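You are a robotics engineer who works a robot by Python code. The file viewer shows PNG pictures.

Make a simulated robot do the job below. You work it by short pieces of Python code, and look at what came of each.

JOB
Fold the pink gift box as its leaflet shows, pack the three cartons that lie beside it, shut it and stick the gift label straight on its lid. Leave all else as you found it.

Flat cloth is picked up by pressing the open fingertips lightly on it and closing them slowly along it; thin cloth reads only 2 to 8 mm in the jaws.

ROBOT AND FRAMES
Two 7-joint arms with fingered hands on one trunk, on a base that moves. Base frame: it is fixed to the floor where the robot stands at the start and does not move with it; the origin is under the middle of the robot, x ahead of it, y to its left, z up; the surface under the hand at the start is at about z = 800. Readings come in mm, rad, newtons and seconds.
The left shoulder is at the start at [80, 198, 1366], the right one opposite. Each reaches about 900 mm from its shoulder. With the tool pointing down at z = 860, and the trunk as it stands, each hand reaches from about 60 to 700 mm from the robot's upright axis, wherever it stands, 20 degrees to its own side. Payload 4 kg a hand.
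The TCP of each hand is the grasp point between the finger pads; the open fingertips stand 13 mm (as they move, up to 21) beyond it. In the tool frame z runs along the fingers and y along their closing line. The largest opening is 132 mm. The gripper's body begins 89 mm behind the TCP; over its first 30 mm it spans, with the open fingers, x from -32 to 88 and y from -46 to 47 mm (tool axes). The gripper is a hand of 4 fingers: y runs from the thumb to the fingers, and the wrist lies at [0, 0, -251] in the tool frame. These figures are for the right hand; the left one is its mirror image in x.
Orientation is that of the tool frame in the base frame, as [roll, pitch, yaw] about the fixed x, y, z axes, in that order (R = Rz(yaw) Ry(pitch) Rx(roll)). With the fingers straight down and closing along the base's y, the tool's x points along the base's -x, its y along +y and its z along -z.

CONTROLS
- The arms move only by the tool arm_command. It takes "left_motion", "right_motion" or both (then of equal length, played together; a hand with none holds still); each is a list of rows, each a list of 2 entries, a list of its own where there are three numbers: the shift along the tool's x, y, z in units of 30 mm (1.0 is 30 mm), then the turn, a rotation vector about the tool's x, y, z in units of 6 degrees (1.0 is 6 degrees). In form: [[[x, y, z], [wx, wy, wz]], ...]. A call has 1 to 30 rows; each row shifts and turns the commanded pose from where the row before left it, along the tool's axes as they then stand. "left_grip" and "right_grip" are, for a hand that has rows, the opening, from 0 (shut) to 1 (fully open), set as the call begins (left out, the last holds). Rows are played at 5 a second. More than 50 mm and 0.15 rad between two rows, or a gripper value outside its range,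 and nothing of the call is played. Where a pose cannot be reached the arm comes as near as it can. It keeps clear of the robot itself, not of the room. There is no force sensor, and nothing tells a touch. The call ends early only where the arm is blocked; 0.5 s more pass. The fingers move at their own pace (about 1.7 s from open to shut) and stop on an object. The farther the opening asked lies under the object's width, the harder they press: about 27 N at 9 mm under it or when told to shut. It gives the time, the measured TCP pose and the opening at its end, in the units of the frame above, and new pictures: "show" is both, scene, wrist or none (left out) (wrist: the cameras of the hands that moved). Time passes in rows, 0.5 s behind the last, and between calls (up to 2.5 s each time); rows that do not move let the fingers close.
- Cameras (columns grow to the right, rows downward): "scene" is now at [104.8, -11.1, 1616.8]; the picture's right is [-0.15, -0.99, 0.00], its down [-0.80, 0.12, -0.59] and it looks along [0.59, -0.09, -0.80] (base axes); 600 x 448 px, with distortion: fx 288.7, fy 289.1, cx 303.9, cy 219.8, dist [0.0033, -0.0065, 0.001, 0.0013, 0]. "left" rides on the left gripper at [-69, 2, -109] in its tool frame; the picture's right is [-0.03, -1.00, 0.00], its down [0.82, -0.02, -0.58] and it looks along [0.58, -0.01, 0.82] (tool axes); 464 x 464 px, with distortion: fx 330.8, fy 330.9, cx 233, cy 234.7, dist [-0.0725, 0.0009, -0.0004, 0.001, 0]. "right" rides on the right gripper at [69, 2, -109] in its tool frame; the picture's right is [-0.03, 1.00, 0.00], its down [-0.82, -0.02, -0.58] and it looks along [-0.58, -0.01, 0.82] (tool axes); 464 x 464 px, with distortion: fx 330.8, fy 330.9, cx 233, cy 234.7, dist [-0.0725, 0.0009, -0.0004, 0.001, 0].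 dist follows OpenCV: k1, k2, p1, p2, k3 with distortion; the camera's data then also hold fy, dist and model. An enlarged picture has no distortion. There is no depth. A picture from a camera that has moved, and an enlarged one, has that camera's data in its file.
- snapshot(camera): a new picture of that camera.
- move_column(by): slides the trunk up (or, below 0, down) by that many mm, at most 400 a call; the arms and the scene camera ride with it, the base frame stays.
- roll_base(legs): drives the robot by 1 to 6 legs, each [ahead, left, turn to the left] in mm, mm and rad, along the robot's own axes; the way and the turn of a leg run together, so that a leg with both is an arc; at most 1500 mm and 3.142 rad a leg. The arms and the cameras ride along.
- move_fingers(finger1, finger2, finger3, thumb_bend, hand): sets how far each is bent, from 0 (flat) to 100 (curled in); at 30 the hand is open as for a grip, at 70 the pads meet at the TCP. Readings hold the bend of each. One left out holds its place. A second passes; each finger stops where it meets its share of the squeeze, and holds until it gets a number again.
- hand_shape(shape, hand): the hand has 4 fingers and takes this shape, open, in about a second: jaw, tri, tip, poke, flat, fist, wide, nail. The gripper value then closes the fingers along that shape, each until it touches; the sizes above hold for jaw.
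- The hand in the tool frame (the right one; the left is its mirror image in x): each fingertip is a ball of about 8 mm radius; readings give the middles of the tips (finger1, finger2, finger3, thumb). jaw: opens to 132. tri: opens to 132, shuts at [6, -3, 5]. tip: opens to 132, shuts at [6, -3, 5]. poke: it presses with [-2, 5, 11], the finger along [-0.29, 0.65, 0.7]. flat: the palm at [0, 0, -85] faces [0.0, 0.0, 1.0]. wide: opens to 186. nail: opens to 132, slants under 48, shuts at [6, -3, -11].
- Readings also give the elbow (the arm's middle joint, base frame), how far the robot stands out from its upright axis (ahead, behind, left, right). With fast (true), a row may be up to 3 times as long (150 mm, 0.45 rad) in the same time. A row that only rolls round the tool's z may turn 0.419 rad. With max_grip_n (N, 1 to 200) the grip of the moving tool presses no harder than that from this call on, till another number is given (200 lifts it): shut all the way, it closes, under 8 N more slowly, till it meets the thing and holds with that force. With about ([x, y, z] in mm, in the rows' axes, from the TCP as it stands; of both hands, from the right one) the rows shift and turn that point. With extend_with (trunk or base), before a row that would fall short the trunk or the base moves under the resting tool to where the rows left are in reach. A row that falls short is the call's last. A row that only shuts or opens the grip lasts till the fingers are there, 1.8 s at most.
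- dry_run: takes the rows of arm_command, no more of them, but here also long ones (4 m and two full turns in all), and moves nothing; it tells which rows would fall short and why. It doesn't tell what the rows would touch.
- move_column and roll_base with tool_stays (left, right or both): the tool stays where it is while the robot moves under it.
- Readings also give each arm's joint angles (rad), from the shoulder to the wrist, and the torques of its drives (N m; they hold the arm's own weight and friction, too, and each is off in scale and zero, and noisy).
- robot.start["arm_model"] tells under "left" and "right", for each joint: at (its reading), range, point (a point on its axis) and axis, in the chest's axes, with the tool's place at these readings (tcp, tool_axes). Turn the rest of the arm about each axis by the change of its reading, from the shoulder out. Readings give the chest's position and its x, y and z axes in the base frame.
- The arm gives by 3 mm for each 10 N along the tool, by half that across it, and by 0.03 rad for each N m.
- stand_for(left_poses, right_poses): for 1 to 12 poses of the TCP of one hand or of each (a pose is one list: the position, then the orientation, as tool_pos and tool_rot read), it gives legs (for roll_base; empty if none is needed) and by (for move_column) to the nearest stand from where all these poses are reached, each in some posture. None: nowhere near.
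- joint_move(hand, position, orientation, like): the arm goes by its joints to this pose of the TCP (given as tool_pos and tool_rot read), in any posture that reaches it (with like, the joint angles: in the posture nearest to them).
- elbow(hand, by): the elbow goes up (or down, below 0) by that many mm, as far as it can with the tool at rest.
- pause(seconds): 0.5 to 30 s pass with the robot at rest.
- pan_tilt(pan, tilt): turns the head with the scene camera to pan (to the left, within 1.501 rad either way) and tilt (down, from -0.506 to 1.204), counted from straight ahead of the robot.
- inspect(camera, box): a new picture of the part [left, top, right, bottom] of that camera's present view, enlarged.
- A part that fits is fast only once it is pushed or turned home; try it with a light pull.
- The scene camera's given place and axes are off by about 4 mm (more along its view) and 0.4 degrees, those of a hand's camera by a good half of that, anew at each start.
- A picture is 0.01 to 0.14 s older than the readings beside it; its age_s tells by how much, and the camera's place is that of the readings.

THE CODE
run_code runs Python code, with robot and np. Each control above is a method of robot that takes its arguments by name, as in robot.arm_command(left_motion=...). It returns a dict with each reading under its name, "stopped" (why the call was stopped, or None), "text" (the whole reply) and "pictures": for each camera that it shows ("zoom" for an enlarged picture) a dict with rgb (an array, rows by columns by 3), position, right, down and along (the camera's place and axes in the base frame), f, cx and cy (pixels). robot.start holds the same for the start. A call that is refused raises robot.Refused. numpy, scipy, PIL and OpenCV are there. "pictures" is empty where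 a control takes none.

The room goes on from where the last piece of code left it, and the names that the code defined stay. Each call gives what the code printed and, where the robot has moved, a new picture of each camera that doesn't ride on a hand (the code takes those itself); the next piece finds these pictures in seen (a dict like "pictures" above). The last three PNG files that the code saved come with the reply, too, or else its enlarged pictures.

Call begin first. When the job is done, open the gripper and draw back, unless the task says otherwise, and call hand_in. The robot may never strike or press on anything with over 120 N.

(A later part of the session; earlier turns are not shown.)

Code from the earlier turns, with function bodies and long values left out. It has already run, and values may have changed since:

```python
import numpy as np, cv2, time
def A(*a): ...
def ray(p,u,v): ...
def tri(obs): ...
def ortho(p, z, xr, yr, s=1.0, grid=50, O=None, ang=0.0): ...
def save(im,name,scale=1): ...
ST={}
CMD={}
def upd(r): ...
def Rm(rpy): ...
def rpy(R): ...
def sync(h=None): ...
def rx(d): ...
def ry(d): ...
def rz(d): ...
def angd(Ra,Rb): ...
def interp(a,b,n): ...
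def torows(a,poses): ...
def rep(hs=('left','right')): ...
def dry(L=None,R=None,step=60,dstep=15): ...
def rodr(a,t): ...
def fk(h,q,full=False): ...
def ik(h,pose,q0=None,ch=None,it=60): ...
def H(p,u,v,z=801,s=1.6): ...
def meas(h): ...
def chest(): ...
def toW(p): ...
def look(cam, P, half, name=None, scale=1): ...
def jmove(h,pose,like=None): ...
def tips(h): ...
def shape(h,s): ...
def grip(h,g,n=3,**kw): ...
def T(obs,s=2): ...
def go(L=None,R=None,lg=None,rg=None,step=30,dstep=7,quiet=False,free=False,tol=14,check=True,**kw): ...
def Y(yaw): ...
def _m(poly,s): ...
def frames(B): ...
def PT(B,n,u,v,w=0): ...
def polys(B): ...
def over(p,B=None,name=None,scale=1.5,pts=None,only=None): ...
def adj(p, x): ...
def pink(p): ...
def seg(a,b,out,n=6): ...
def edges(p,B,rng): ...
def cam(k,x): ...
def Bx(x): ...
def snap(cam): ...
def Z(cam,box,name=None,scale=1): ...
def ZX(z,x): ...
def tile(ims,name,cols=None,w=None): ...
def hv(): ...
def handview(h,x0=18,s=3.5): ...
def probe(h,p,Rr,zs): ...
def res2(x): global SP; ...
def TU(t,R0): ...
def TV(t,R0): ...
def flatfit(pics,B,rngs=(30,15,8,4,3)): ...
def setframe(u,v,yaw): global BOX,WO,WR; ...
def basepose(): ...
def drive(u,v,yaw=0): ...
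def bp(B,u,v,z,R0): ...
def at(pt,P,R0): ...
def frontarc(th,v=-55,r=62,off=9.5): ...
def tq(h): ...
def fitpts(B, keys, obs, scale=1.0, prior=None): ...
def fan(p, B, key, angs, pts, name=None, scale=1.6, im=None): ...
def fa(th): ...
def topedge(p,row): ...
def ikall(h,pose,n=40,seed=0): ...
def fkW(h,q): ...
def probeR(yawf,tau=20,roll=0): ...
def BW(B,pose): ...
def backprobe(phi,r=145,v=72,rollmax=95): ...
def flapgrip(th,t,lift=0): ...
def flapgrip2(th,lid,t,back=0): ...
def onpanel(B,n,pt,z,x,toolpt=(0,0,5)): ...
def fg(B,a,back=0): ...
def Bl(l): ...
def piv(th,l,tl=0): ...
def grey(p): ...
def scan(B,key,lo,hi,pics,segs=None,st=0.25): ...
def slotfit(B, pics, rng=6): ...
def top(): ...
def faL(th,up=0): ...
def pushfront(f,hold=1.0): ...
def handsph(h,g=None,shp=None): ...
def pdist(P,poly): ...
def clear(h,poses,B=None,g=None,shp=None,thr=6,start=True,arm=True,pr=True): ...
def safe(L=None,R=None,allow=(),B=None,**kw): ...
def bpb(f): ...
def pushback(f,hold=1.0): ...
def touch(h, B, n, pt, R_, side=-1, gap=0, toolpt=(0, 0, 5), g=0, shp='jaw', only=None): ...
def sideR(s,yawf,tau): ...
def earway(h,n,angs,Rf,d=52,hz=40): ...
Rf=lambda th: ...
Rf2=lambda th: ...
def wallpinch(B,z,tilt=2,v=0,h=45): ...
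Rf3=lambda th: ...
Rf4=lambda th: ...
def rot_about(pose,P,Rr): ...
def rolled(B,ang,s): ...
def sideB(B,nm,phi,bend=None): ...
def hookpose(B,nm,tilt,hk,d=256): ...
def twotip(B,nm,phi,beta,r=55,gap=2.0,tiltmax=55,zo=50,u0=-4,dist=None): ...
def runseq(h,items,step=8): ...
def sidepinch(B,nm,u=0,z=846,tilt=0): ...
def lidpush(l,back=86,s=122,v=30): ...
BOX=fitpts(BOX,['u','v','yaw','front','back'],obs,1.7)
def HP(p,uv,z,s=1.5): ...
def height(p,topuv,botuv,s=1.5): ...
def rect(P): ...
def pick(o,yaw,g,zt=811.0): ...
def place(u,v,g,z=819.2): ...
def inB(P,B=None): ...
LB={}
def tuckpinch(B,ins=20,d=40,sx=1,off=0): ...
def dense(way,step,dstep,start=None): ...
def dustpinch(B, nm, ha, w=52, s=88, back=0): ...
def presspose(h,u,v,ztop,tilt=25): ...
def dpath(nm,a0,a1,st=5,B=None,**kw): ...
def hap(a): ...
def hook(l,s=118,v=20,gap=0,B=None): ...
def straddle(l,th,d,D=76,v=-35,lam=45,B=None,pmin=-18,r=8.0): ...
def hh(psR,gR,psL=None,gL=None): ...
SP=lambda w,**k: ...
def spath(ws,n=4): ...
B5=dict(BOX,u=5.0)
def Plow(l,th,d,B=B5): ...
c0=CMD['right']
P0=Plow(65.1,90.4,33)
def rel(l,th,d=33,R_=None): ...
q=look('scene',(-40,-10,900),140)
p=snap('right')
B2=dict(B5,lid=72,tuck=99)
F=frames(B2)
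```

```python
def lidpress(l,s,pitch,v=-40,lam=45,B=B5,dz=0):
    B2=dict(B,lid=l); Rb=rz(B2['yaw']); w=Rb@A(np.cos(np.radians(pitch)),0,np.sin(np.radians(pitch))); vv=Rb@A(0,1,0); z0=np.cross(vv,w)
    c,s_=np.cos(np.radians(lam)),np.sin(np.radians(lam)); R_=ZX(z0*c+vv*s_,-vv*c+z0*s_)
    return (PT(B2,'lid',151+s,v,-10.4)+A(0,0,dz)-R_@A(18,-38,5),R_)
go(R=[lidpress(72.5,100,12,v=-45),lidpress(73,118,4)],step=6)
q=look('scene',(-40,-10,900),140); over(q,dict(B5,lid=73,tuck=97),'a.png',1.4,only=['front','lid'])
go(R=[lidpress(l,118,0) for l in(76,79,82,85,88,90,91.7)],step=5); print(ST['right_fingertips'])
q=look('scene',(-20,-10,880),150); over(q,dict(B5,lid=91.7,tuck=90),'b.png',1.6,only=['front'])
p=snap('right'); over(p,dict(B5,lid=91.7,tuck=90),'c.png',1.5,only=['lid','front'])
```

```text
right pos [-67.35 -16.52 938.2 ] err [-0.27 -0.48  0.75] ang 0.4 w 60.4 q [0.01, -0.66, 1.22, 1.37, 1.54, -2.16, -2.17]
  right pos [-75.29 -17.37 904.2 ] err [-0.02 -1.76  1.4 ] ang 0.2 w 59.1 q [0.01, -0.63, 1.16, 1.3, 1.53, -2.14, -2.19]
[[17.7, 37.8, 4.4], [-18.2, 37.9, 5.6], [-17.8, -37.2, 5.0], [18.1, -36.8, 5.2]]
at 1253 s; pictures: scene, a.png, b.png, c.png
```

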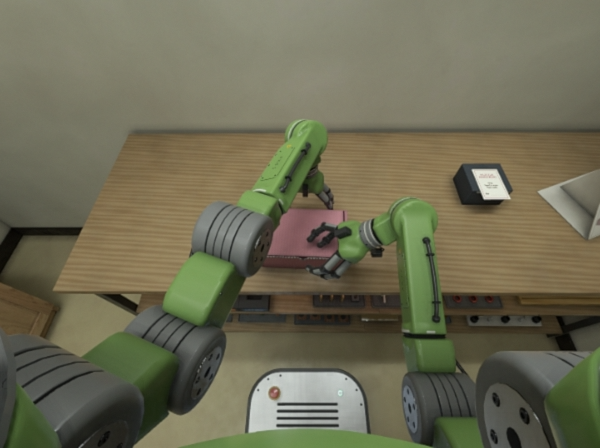

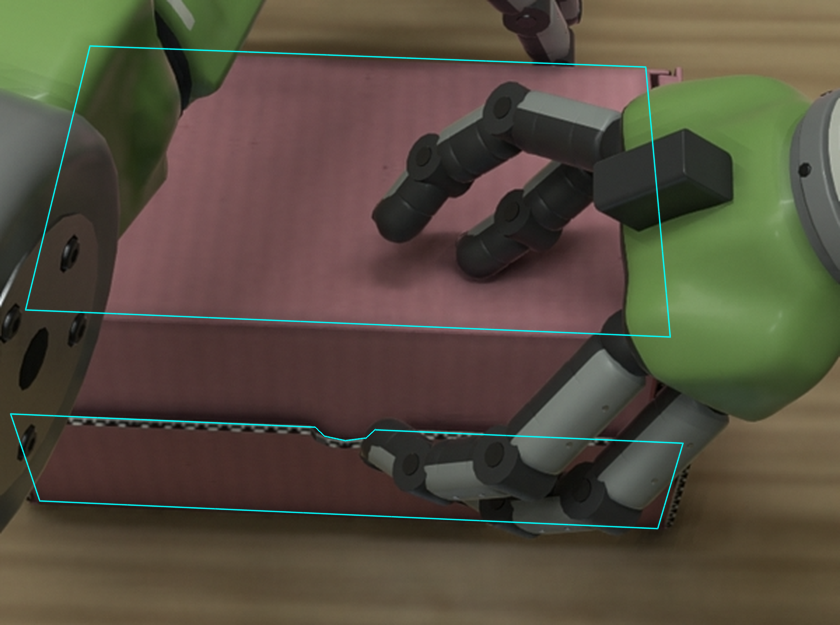

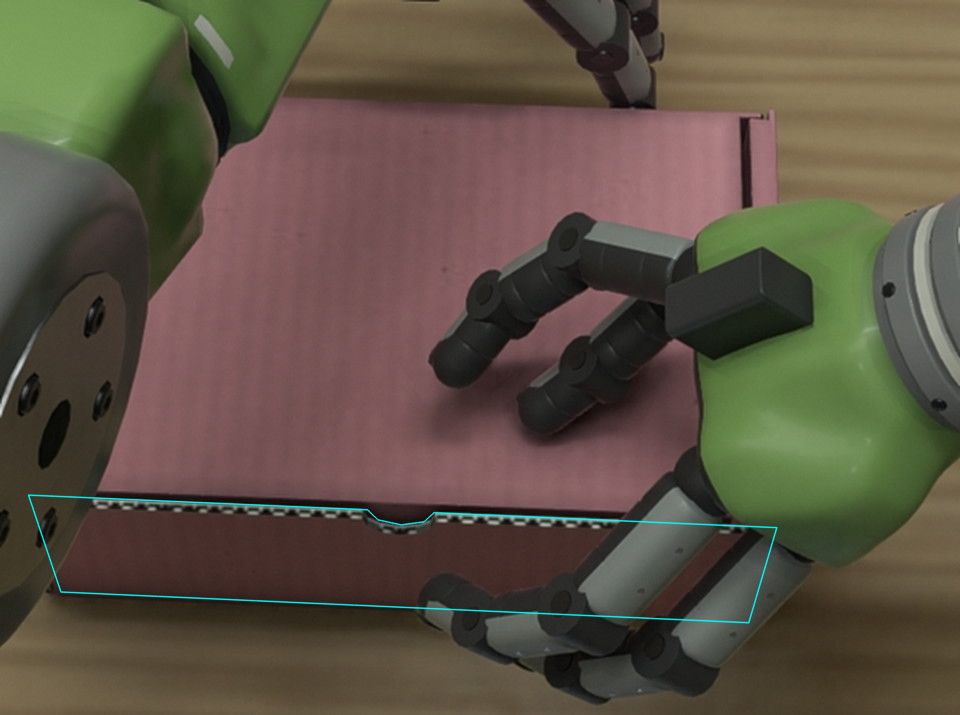

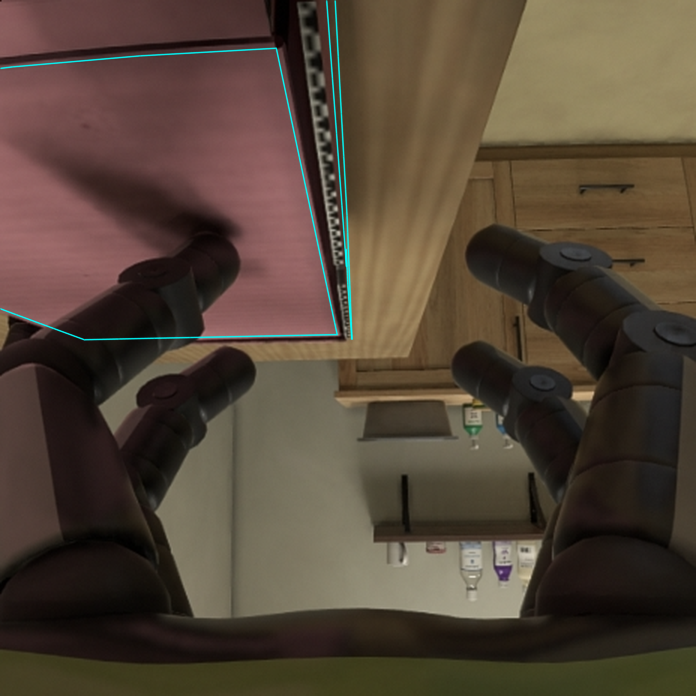

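```python
for dz in(-2,-4,-6):
    go(R=lidpress(91.7,118,0,dz=dz),step=3,quiet=True); print(dz,meas('right')[0]-CMD['right'][0],ST['right_fingertips'][3],ST['right_joint torques'])
p=snap('right'); over(p,None,'a.png',1.2)
upd(robot.pause(seconds=8))
go(L=[BW(BOX,(A(125,0,860),Y(0))),BW(BOX,(A(125,20,950),Y(0))),(A(100,260,950),Y(0))],step=20,quiet=True)
go(R=lidpress(91.7,118,0,dz=25),step=4,quiet=True)
p=snap('right'); over(p,dict(B5,lid=91.7,tuck=90),'b.png',1.5,only=['lid','front'])
q=look('scene',(0,10,870),150); over(q,None,'c.png',2)
```

```text
-2 [-1.39 -1.54  0.1 ] [17.4, -38.0, 4.5] [-0.39, 4.99, 11.25, 6.29, 0.61, 0.66, 0.02]
-4 [ 0.2  -0.39  1.  ] [19.3, -38.4, 5.3] [-0.28, 4.25, 9.29, 5.37, 0.24, 0.36, 0.0]
-6 [-0.29 -0.79  3.4 ] [18.2, -38.3, 5.3] [0.1, 3.06, 8.44, 4.49, -0.19, -0.03, 0.07]
at 1269 s; pictures: scene, a.png, b.png, c.png
```

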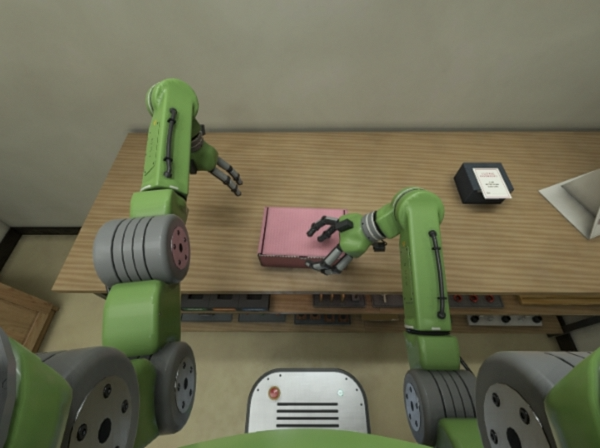

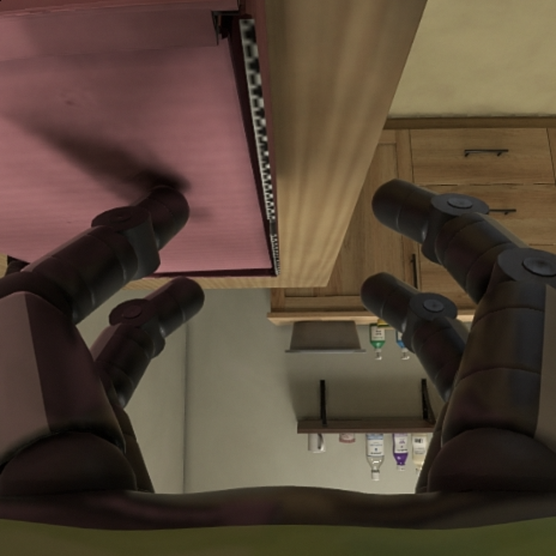

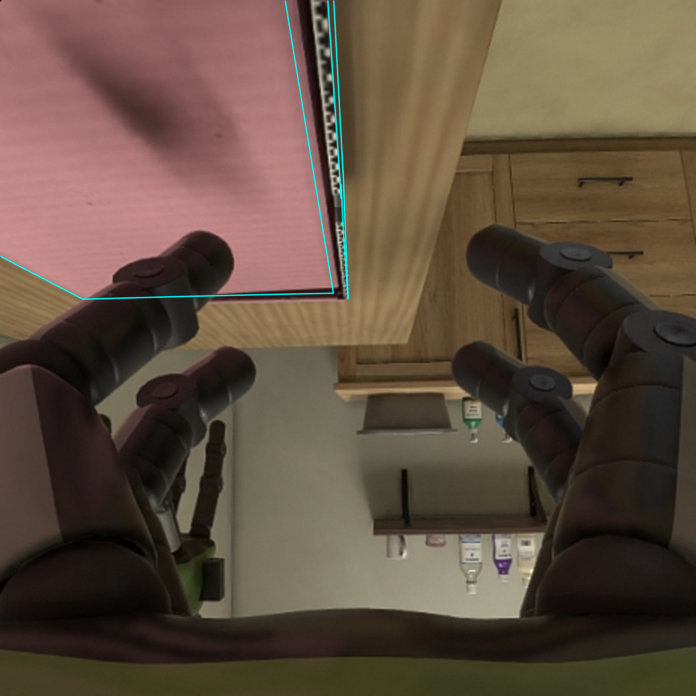

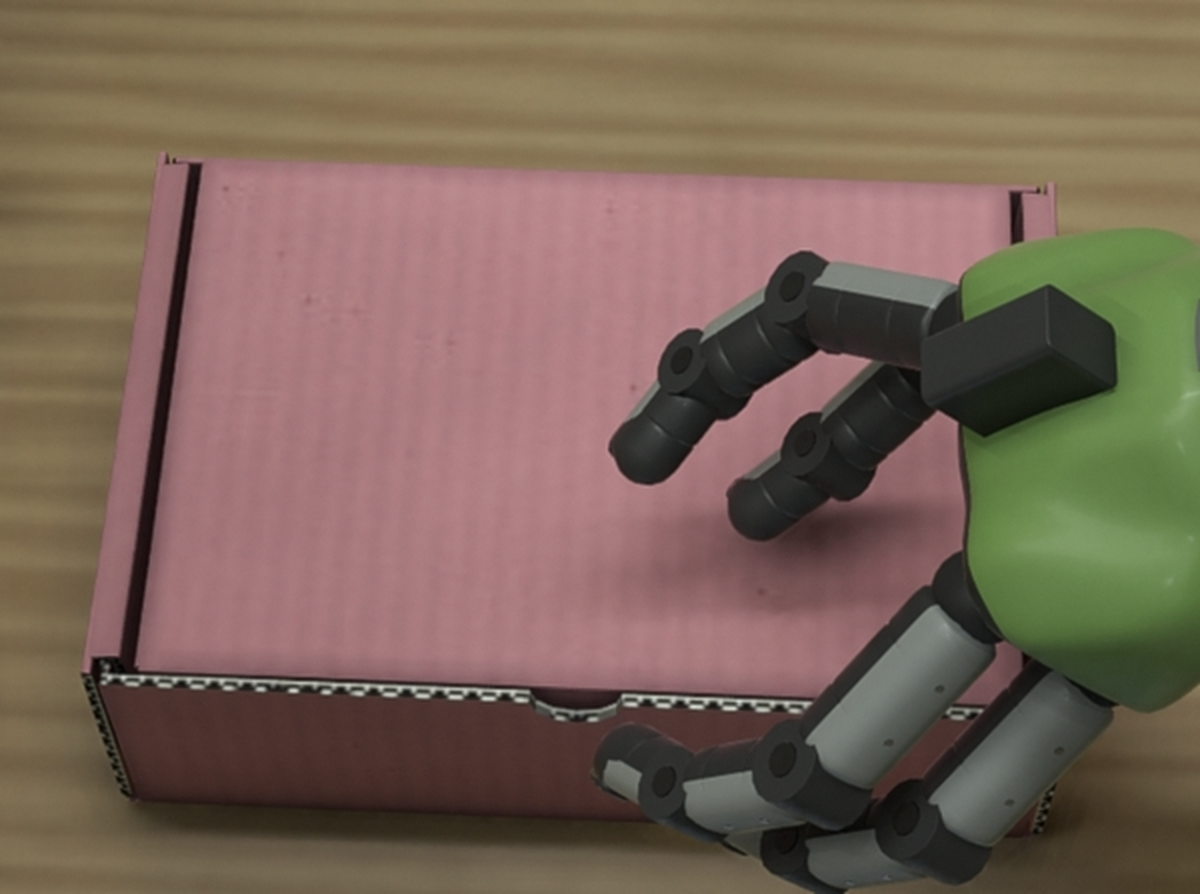

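```python
BOX.update(lid=92,tuck=89,dustL=88,dustR=88)
ps=CMD['right']
go(R=[(ps[0]+A(20,-20,40),ps[1]),(A(0,-60,975),TV(15,Y(87)))],rg=1.0,quiet=True)
pr=snap('right'); over(pr,None,'a.png',2)
go(R=[(A(0,-250,960),TV(10,Y(87)))],L=[(A(80,260,960),Y(-90)),(A(40,260,960),Y(180))],quiet=True)
q=look('scene',(0,10,870),150); over(q,None,'b.png',2)
```

```text
at 1277 s; pictures: scene, a.png, b.png
```

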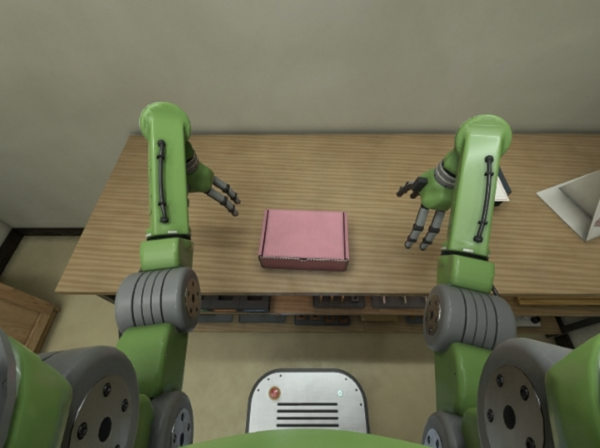

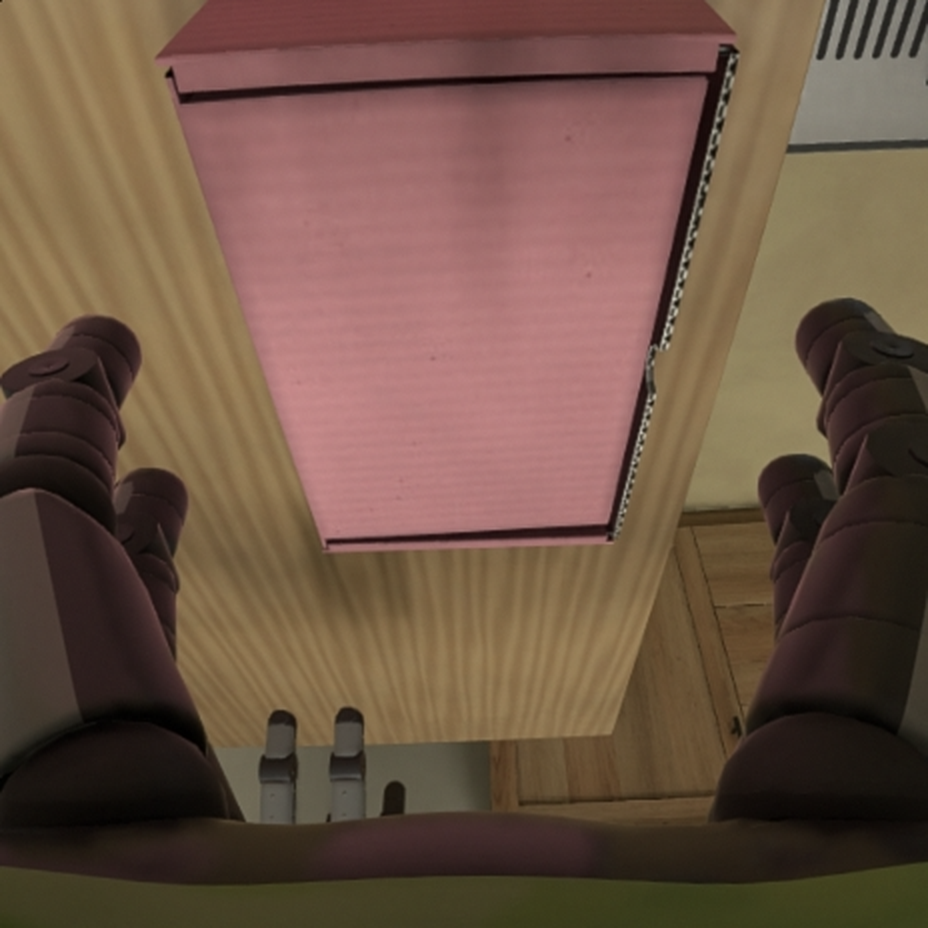

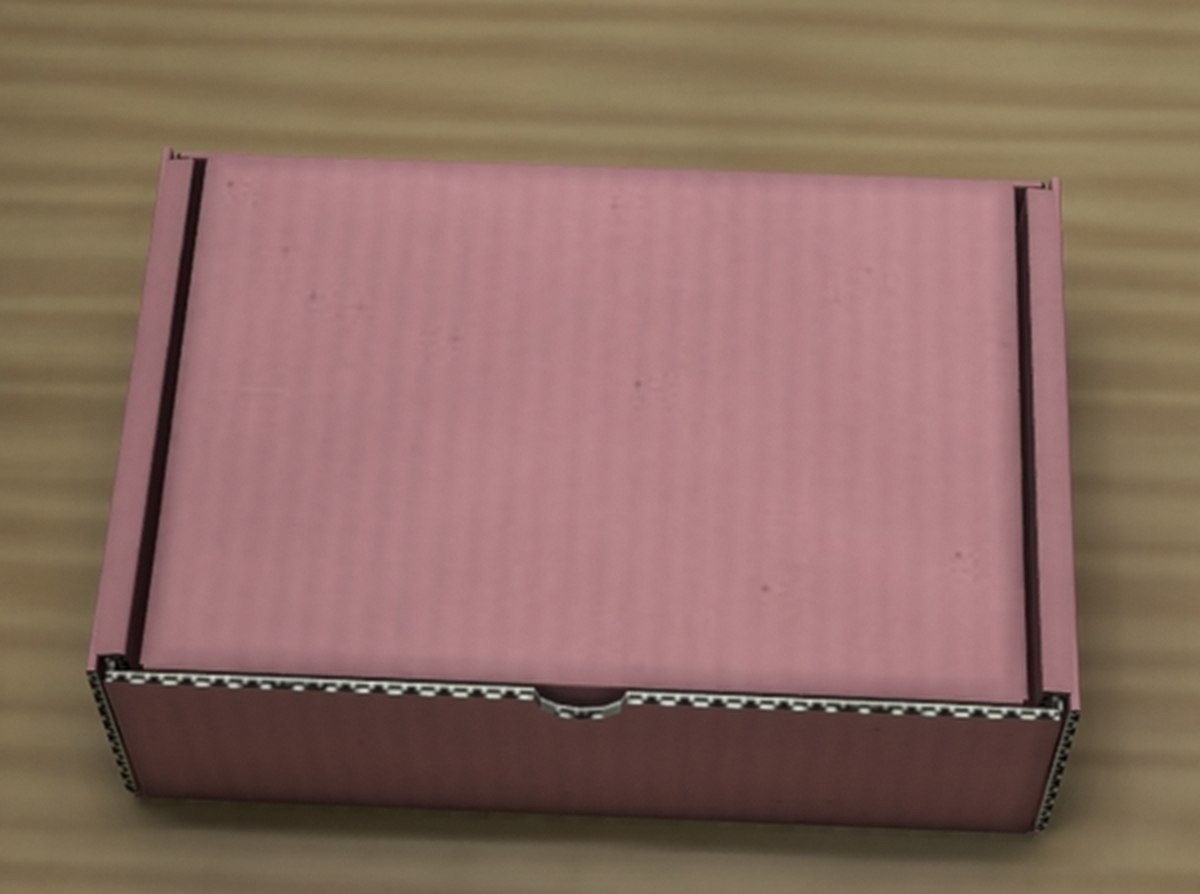

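```python
LC={}
for nm,a,b in(('rl',(208,156),(328,540)),('rr',(1015,184),(180,103)),('fl',(141,667),(608,526)),('fr',(1027,701),(706,77)),('m1',(638,384),(432,357)),('m2',(765,589),(589,275)),('m3',(958,555),(568,138))):
    LC[nm]=T([(q,*a),(pr,*b)],2); print(nm,LC[nm])
Cs=np.array([LC[k][0] for k in('rl','rr','fr','fl')]); print(Cs.mean(0),rect(Cs))
def fwd(pitch,yaw=0): return rz(yaw)@TU(90-pitch,Y(90))
for base in((-540,-560),(-560,-480),(-560,-400)):
    ch=(A(base[0],base[1],1316),np.eye(3)); q_=np.array([0,-0.6,1.2,1.3,1.2,-1.6,-2.4])
    for P_,pt in(((80,-542,885),15),((117,-542,877),15),((80,-542,960),15)):
        q_,e=ik('right',(A(*P_),fwd(pt)),q_,ch,it=200); print(base,P_,round(e,3),q_)
ch=(A(-560,0,1316),np.eye(3)); q_=np.array([0,-0.6,1.2,1.3,1.2,-1.6,-2.4])
for P_,pt in(((-40,10,960),15),((-40,10,900),29),((-90,10,920),29)):
    q_,e=ik('right',(A(*P_),fwd(pt,-2)),q_,ch,it=200); print(P_,round(e,3),q_)
```

```text
rl (array([ 83.39, 113.12, 877.84]), [0.55, 0.55])
rr (array([ 75.74, -97.84, 874.67]), [0.96, 0.96])
fl (array([-60.6 , 121.15, 872.7 ]), [1.65, 1.65])
fr (array([-70.22, -90.19, 869.38]), [0.59, 0.59])
m1 (array([ 16.6 ,   1.45, 873.17]), [1.19, 1.19])
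m2 (array([-40.82, -28.68, 871.51]), [0.91, 0.91])
m3 (array([-31.82, -76.13, 871.06]), [0.69, 0.69])
[  7.08  11.56 873.65] {'c': array([  7.08,  11.56, 873.65]), 'L': np.float64(211.35311667269596), 'W': np.float64(145.27714150044085), 'ang': np.float64(87.65796033285929)}
(-540, -560) (80, -542, 885) 0.0 [-0.63 -0.15  0.48  1.18 -1.01 -0.75 -1.63]
(-540, -560) (117, -542, 877) 0.0 [-0.57 -0.01  0.42  1.06 -1.07 -0.68 -1.61]
(-540, -560) (80, -542, 960) 0.0 [-0.63 -0.26  0.7   1.27 -0.77 -0.86 -1.88]
(-560, -480) (80, -542, 885) 0.0 [-0.4  -0.21  0.46  1.28 -0.9  -0.53 -1.91]
(-560, -480) (117, -542, 877) 0.0 [-0.36 -0.06  0.4   1.16 -0.95 -0.47 -1.89]
(-560, -480) (80, -542, 960) 0.0 [-0.4  -0.34  0.72  1.35 -0.6  -0.67 -2.18]
(-560, -400) (80, -542, 885) 0.0 [-0.17 -0.3   0.5   1.33 -0.56 -0.32 -2.39]
(-560, -400) (117, -542, 877) 0.0 [-0.15 -0.15  0.45  1.2  -0.59 -0.28 -2.38]
(-560, -400) (80, -542, 960) 0.0 [-0.17 -0.46  0.8   1.37 -0.28 -0.5  -2.6 ]
(-40, 10, 960) 0.0 [-0.83 -0.55  0.78  1.48 -0.83 -1.11 -1.65]
(-40, 10, 900) 0.0 [-0.77 -0.52  0.83  1.38 -0.53 -1.17 -1.8 ]
(-90, 10, 920) 0.0 [-0.9  -0.67  0.88  1.51 -0.52 -1.32 -1.69]
at 1277 s; pictures: none, as the robot has not moved
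```

```python
drive(-565,5)
safe(R=[(A(-40,-150,970),fwd(70,0)),(A(-20,-20,975),fwd(45)),(A(0,30,975),fwd(15))],rg=0.25,step=25)
drive(-565,-570); rep()
z1=Z('scene',[380,130,560,290],'a.png',1.6)
q=look('scene',(170,-542,875),110); over(q,None,'b.png',1.5,pts=[LB[k][0] for k in LB])
```

```text
stopped None
base [-572.7    4.1   -0.2]
  right pos [ -1.19  29.6  975.2 ] err [-1.19 -0.4   0.2 ] ang 0.3 w 32.4 q [-0.74, -0.34, 0.64, 1.53, -0.72, -1.05, -1.86]
stopped None
base [-562.7 -571.6   -0.2]
  left pos [ -33.5  -317.64  959.5 ] err [0. 0. 0.] ang 0.0 w 131.6 q [0.12, -0.1, 1.38, 0.69, 1.05, -2.58, -0.65]
  right pos [   7.46 -543.51  975.6 ] err [0. 0. 0.] ang 0.0 w 32.4 q [-0.74, -0.34, 0.64, 1.53, -0.72, -1.05, -1.86]
at 1288 s; pictures: scene, a.png, b.png
```

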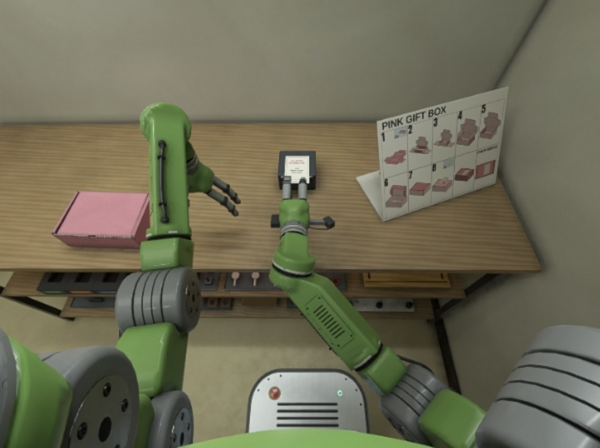

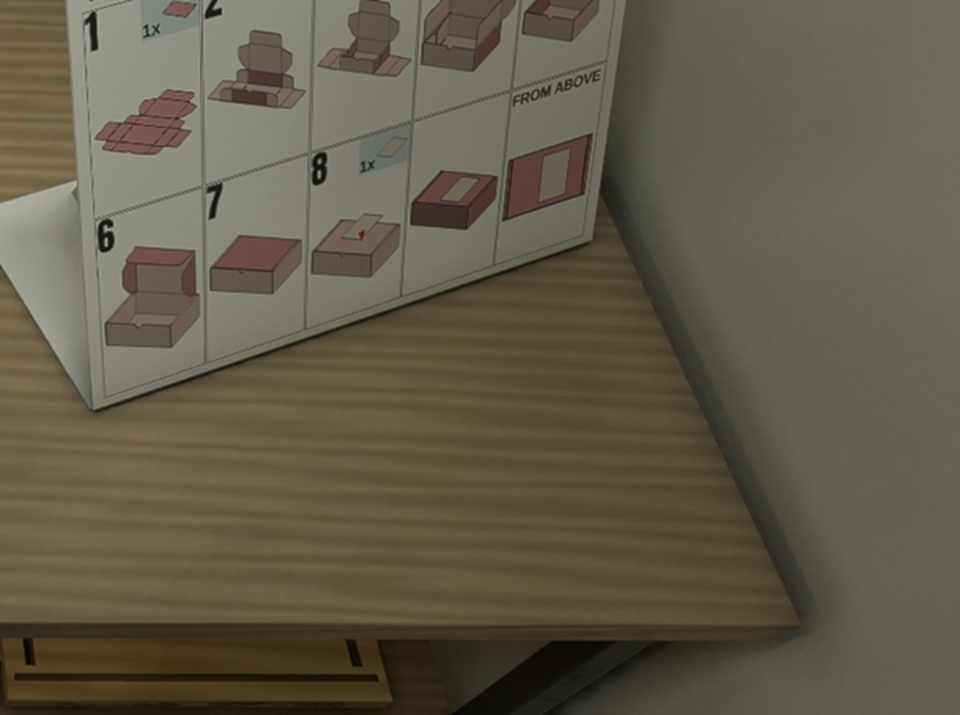

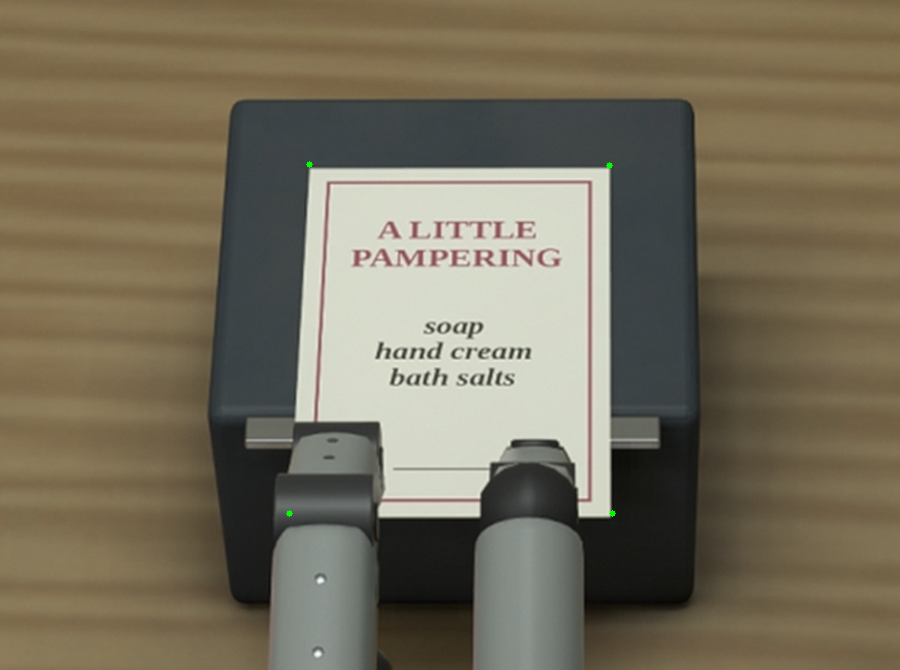

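```python
z1=Z('scene',[448,148,503,189],'a.png',2)
go(R=(A(50,-542.3,893),fwd(15)),step=20,quiet=True)
go(R=(A(88,-542.3,883),fwd(15)),step=10)
p=snap('right'); over(p,None,'b.png',2,pts=[LB[k][0] for k in LB])
```

```text
right pos [  87.5  -543.39  882.7 ] err [-0.5  -1.09 -0.3 ] ang 0.2 w 32.4 q [-0.6, -0.02, 0.4, 1.13, -1.03, -0.73, -1.64]
at 1291 s; pictures: scene, a.png, b.png
```

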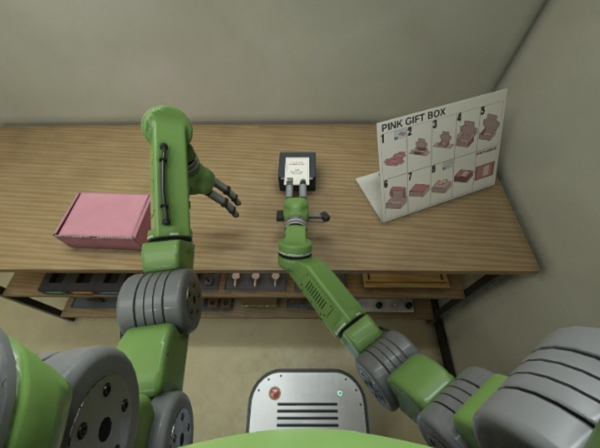

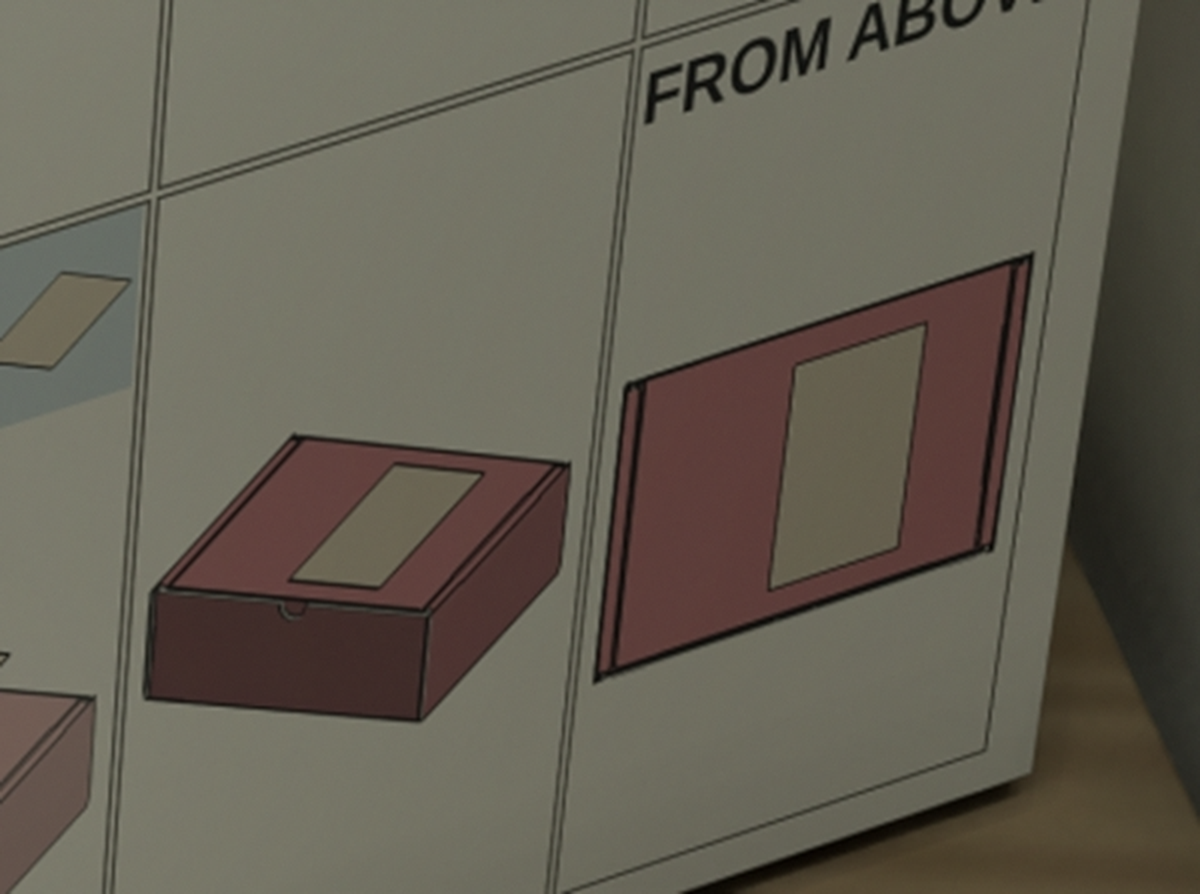

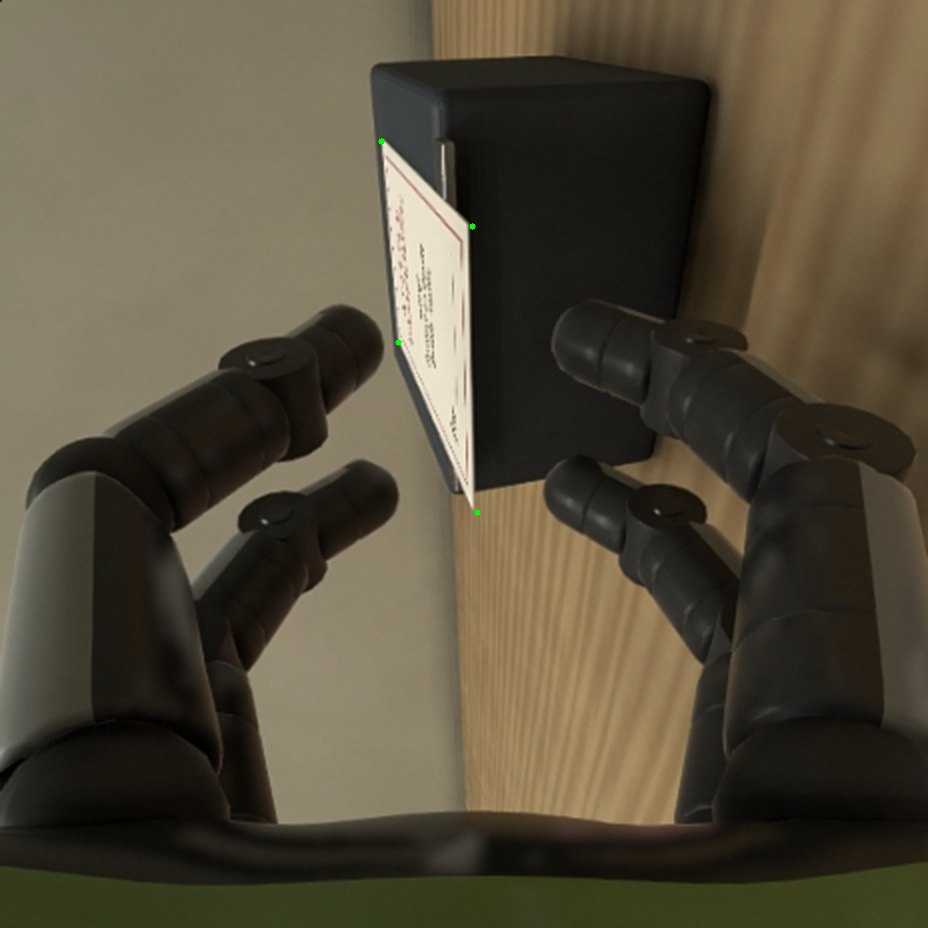

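```python
H=cv2.getPerspectiveTransform(np.float32([(627,385),(1033,253),(992,549),(596,682)]),np.float32([(76.2,118.2),(76.2,-118.2),(-76.2,-118.2),(-76.2,118.2)]))
Lq=cv2.perspectiveTransform(np.float32([[(795,365),(927,321),(899,546),(769,591)]]),H)[0]; print(Lq,Lq.mean(0))
H2=cv2.getPerspectiveTransform(np.float32([(296,435),(570,463),(430,615),(153,591)]),np.float32([(76.2,118.2),(76.2,-118.2),(-76.2,-118.2),(-76.2,118.2)]))
Lq2=cv2.perspectiveTransform(np.float32([[(395,463),(485,473),(380,588),(289,580)]]),H2)[0]; print(Lq2,Lq2.mean(0))
```

```text
[[ 58.12  18.77]
 [ 58.6  -58.45]
 [-57.36 -59.24]
 [-58.18  18.22]] [  0.3  -20.18]
[[ 60.09  21.3 ]
 [ 59.22 -57.27]
 [-55.25 -57.9 ]
 [-55.32  20.15]] [  2.19 -18.43]
at 1291 s; pictures: none, as the robot has not moved
```

```python
RG=fwd(10,-0.4); tipP=A(123,-542.2,875.6)
def atip(P,R_): return (P-R_@A(0,0,5),R_)
go(R=atip(tipP-A(25,0,-1),RG),quiet=True); go(R=atip(tipP,RG),step=6)
p=snap('right'); over(p,None,'a.png',1.5)
grip('right',0.1,3); print(ST['right_fingertips'])
grip('right',0,5,max_grip_n=200); print(ST['right_fingertips'],ST['right_width']); print(tips('right'))
p=snap('right'); over(p,None,'b.png',1.5,pts=[LB[k][0] for k in LB])
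q=look('scene',(170,-542,875),110); over(q,None,'c.png',1.5,pts=[LB[k][0] for k in LB])
```

```text
right pos [ 117.01 -542.81  876.5 ] err [-1.07 -0.65  0.03] ang 0.3 w 32.4 q [-0.57, 0.15, 0.23, 1.02, -1.35, -0.66, -1.36]
[[18.3, 14.2, 5.3], [-18.7, 14.7, 4.9], [-18.1, -14.9, 5.5], [19.0, -15.6, 5.4]]
[[18.0, 5.4, 3.8], [-18.2, 5.9, 4.0], [-18.4, -4.9, 2.9], [18.1, -5.1, 3.3]] 0.8
[[ 119.4  -560.76  870.97]
 [ 119.69 -524.56  870.37]
 [ 120.44 -524.35  881.2 ]
 [ 120.68 -560.85  881.4 ]]
at 1296 s; pictures: scene, a.png, b.png, c.png
```

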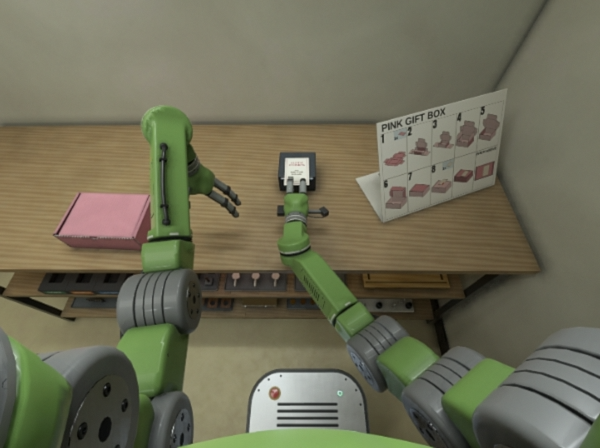

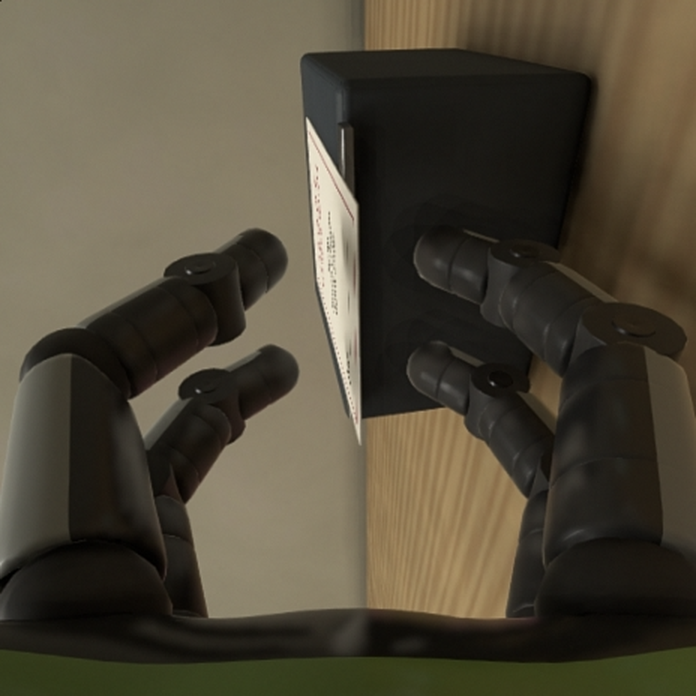

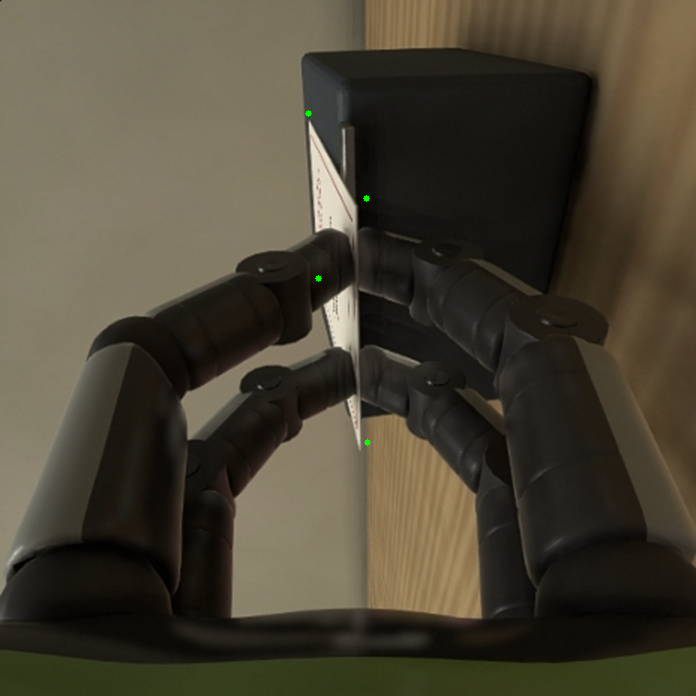

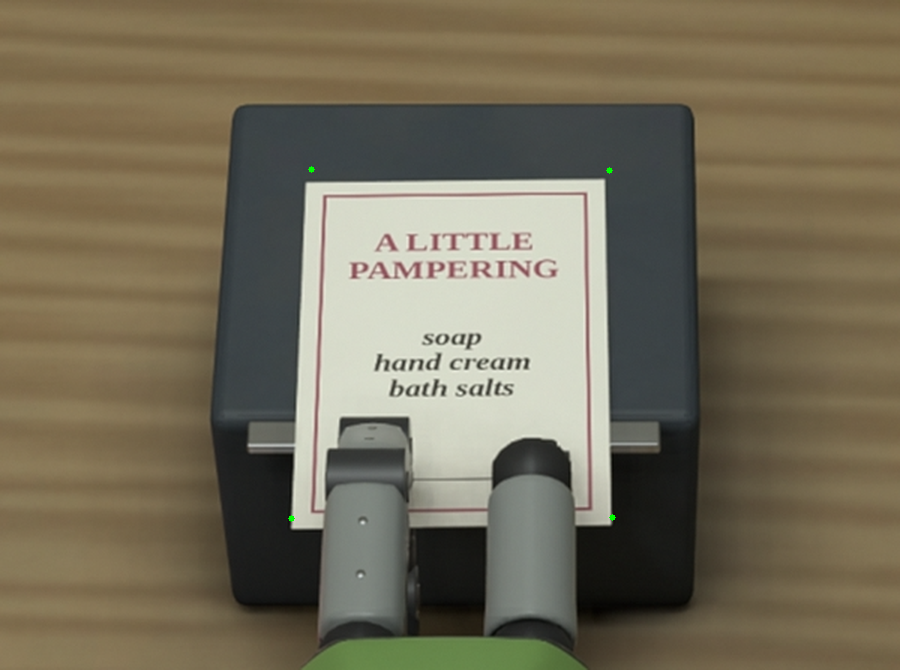

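```python
go(R=atip(tipP+A(-15,0,10),RG),step=4,quiet=True)
p=snap('right'); over(p,None,'a.png',1.2)
go(R=atip(tipP+A(-40,0,55),RG),step=8)
p=snap('right'); over(p,None,'b.png',2)
q=look('scene',(150,-542,910),120); over(q,None,'c.png',2)
```

```text
right pos [  77.47 -541.61  930.9 ] err [-0.61  0.55 -0.57] ang 0.2 w 0.7 q [-0.63, -0.09, 0.45, 1.24, -1.06, -0.77, -1.64]
at 1299 s; pictures: scene, a.png, b.png, c.png
```

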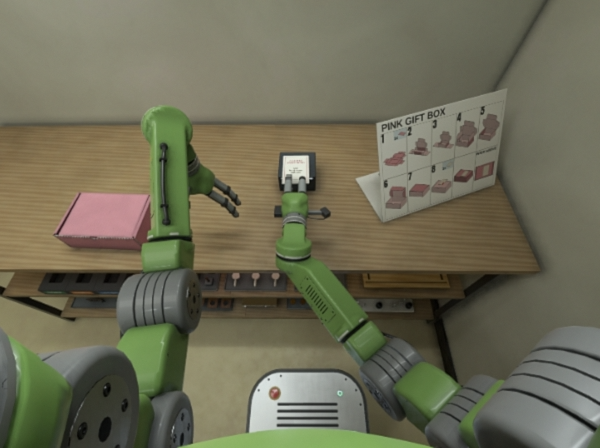

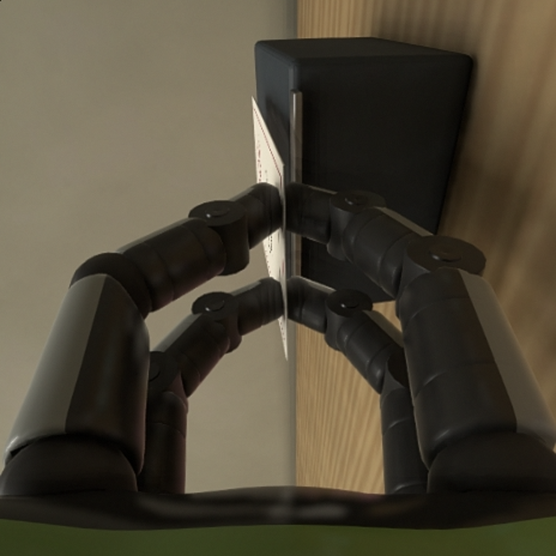

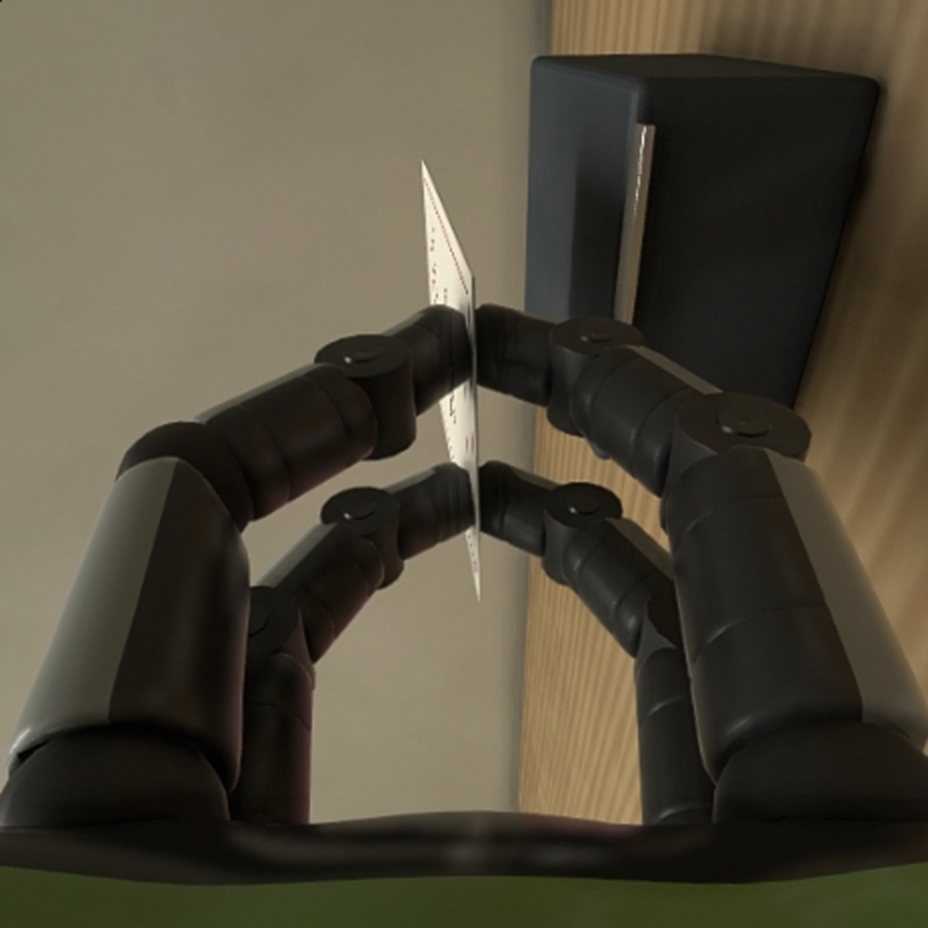

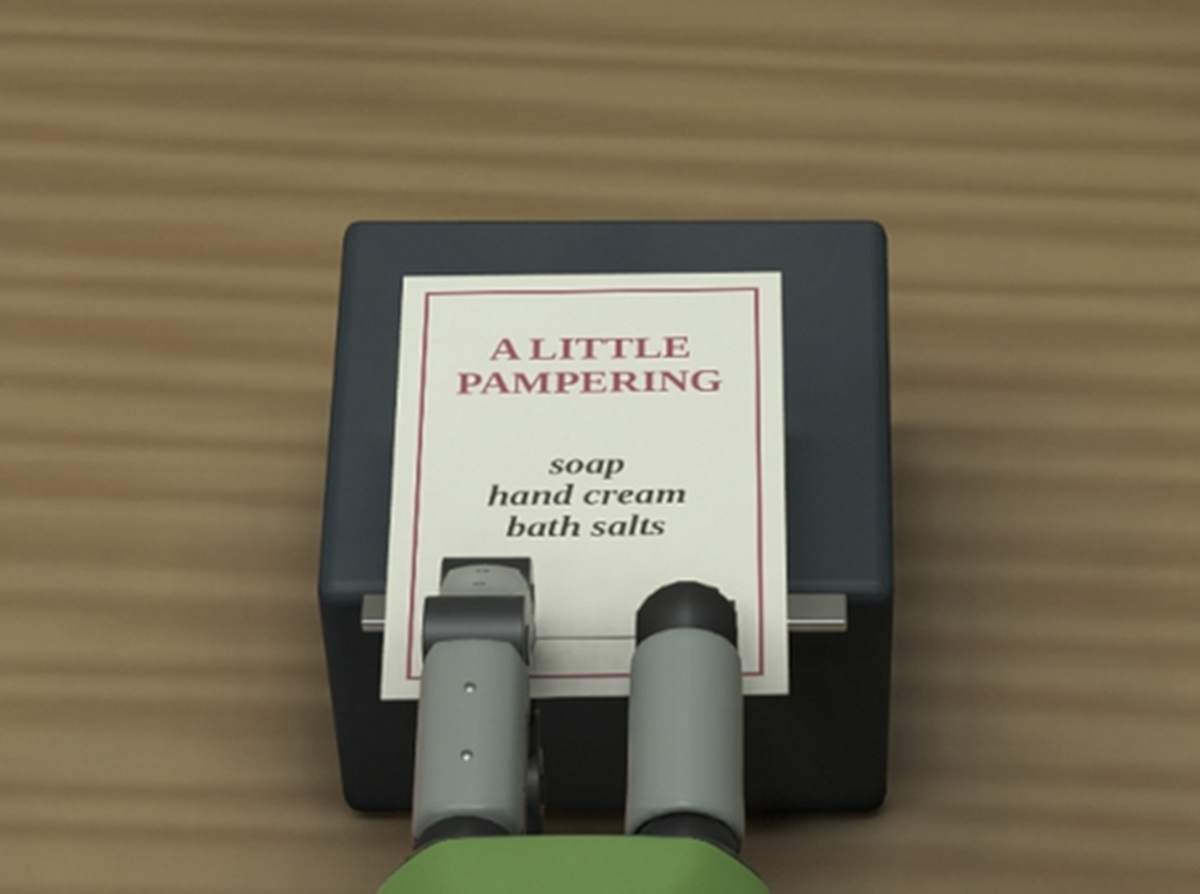

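```python
P_,R_=meas('right'); LT={}
for nm,a,b in(('fr',(781,271),(422,159)),('nr',(789,694),(472,276)),('nl',(381,699),(480,602))):
    X,e=T([(q,*a),(p,*b)],2); LT[nm]=R_.T@(X-P_); print(nm,X,e,LT[nm])
X=HP(q,(403,276),(P_+R_@LT['fr'])[2],2); print('fl',X,R_.T@(X-P_))
print(np.linalg.norm(LT['fr']-LT['nr']),np.linalg.norm(LT['nl']-LT['nr']))
go(R=atip(A(20,-542,975),RG),step=15,quiet=True)
print(basepose())
```

```text
fr [ 181.   -579.22  928.12] [0.36, 0.36] [ 37.09 -15.16 102.65]
nr [  66.52 -579.92  933.43] [0.84, 0.84] [ 38.37  -0.55 -11.02]
nl [  67.84 -503.8   932.15] [1.38, 1.38] [-37.77   0.39  -9.89]
fl [ 180.01 -502.77  928.12] [-39.36 -15.08 101.27]
114.61000241221794 76.14826067221398
(np.float64(-562.6722697383674), np.float64(-571.6107194525006), np.float64(-0.1560897644278363))
at 1300 s; pictures: scene
```

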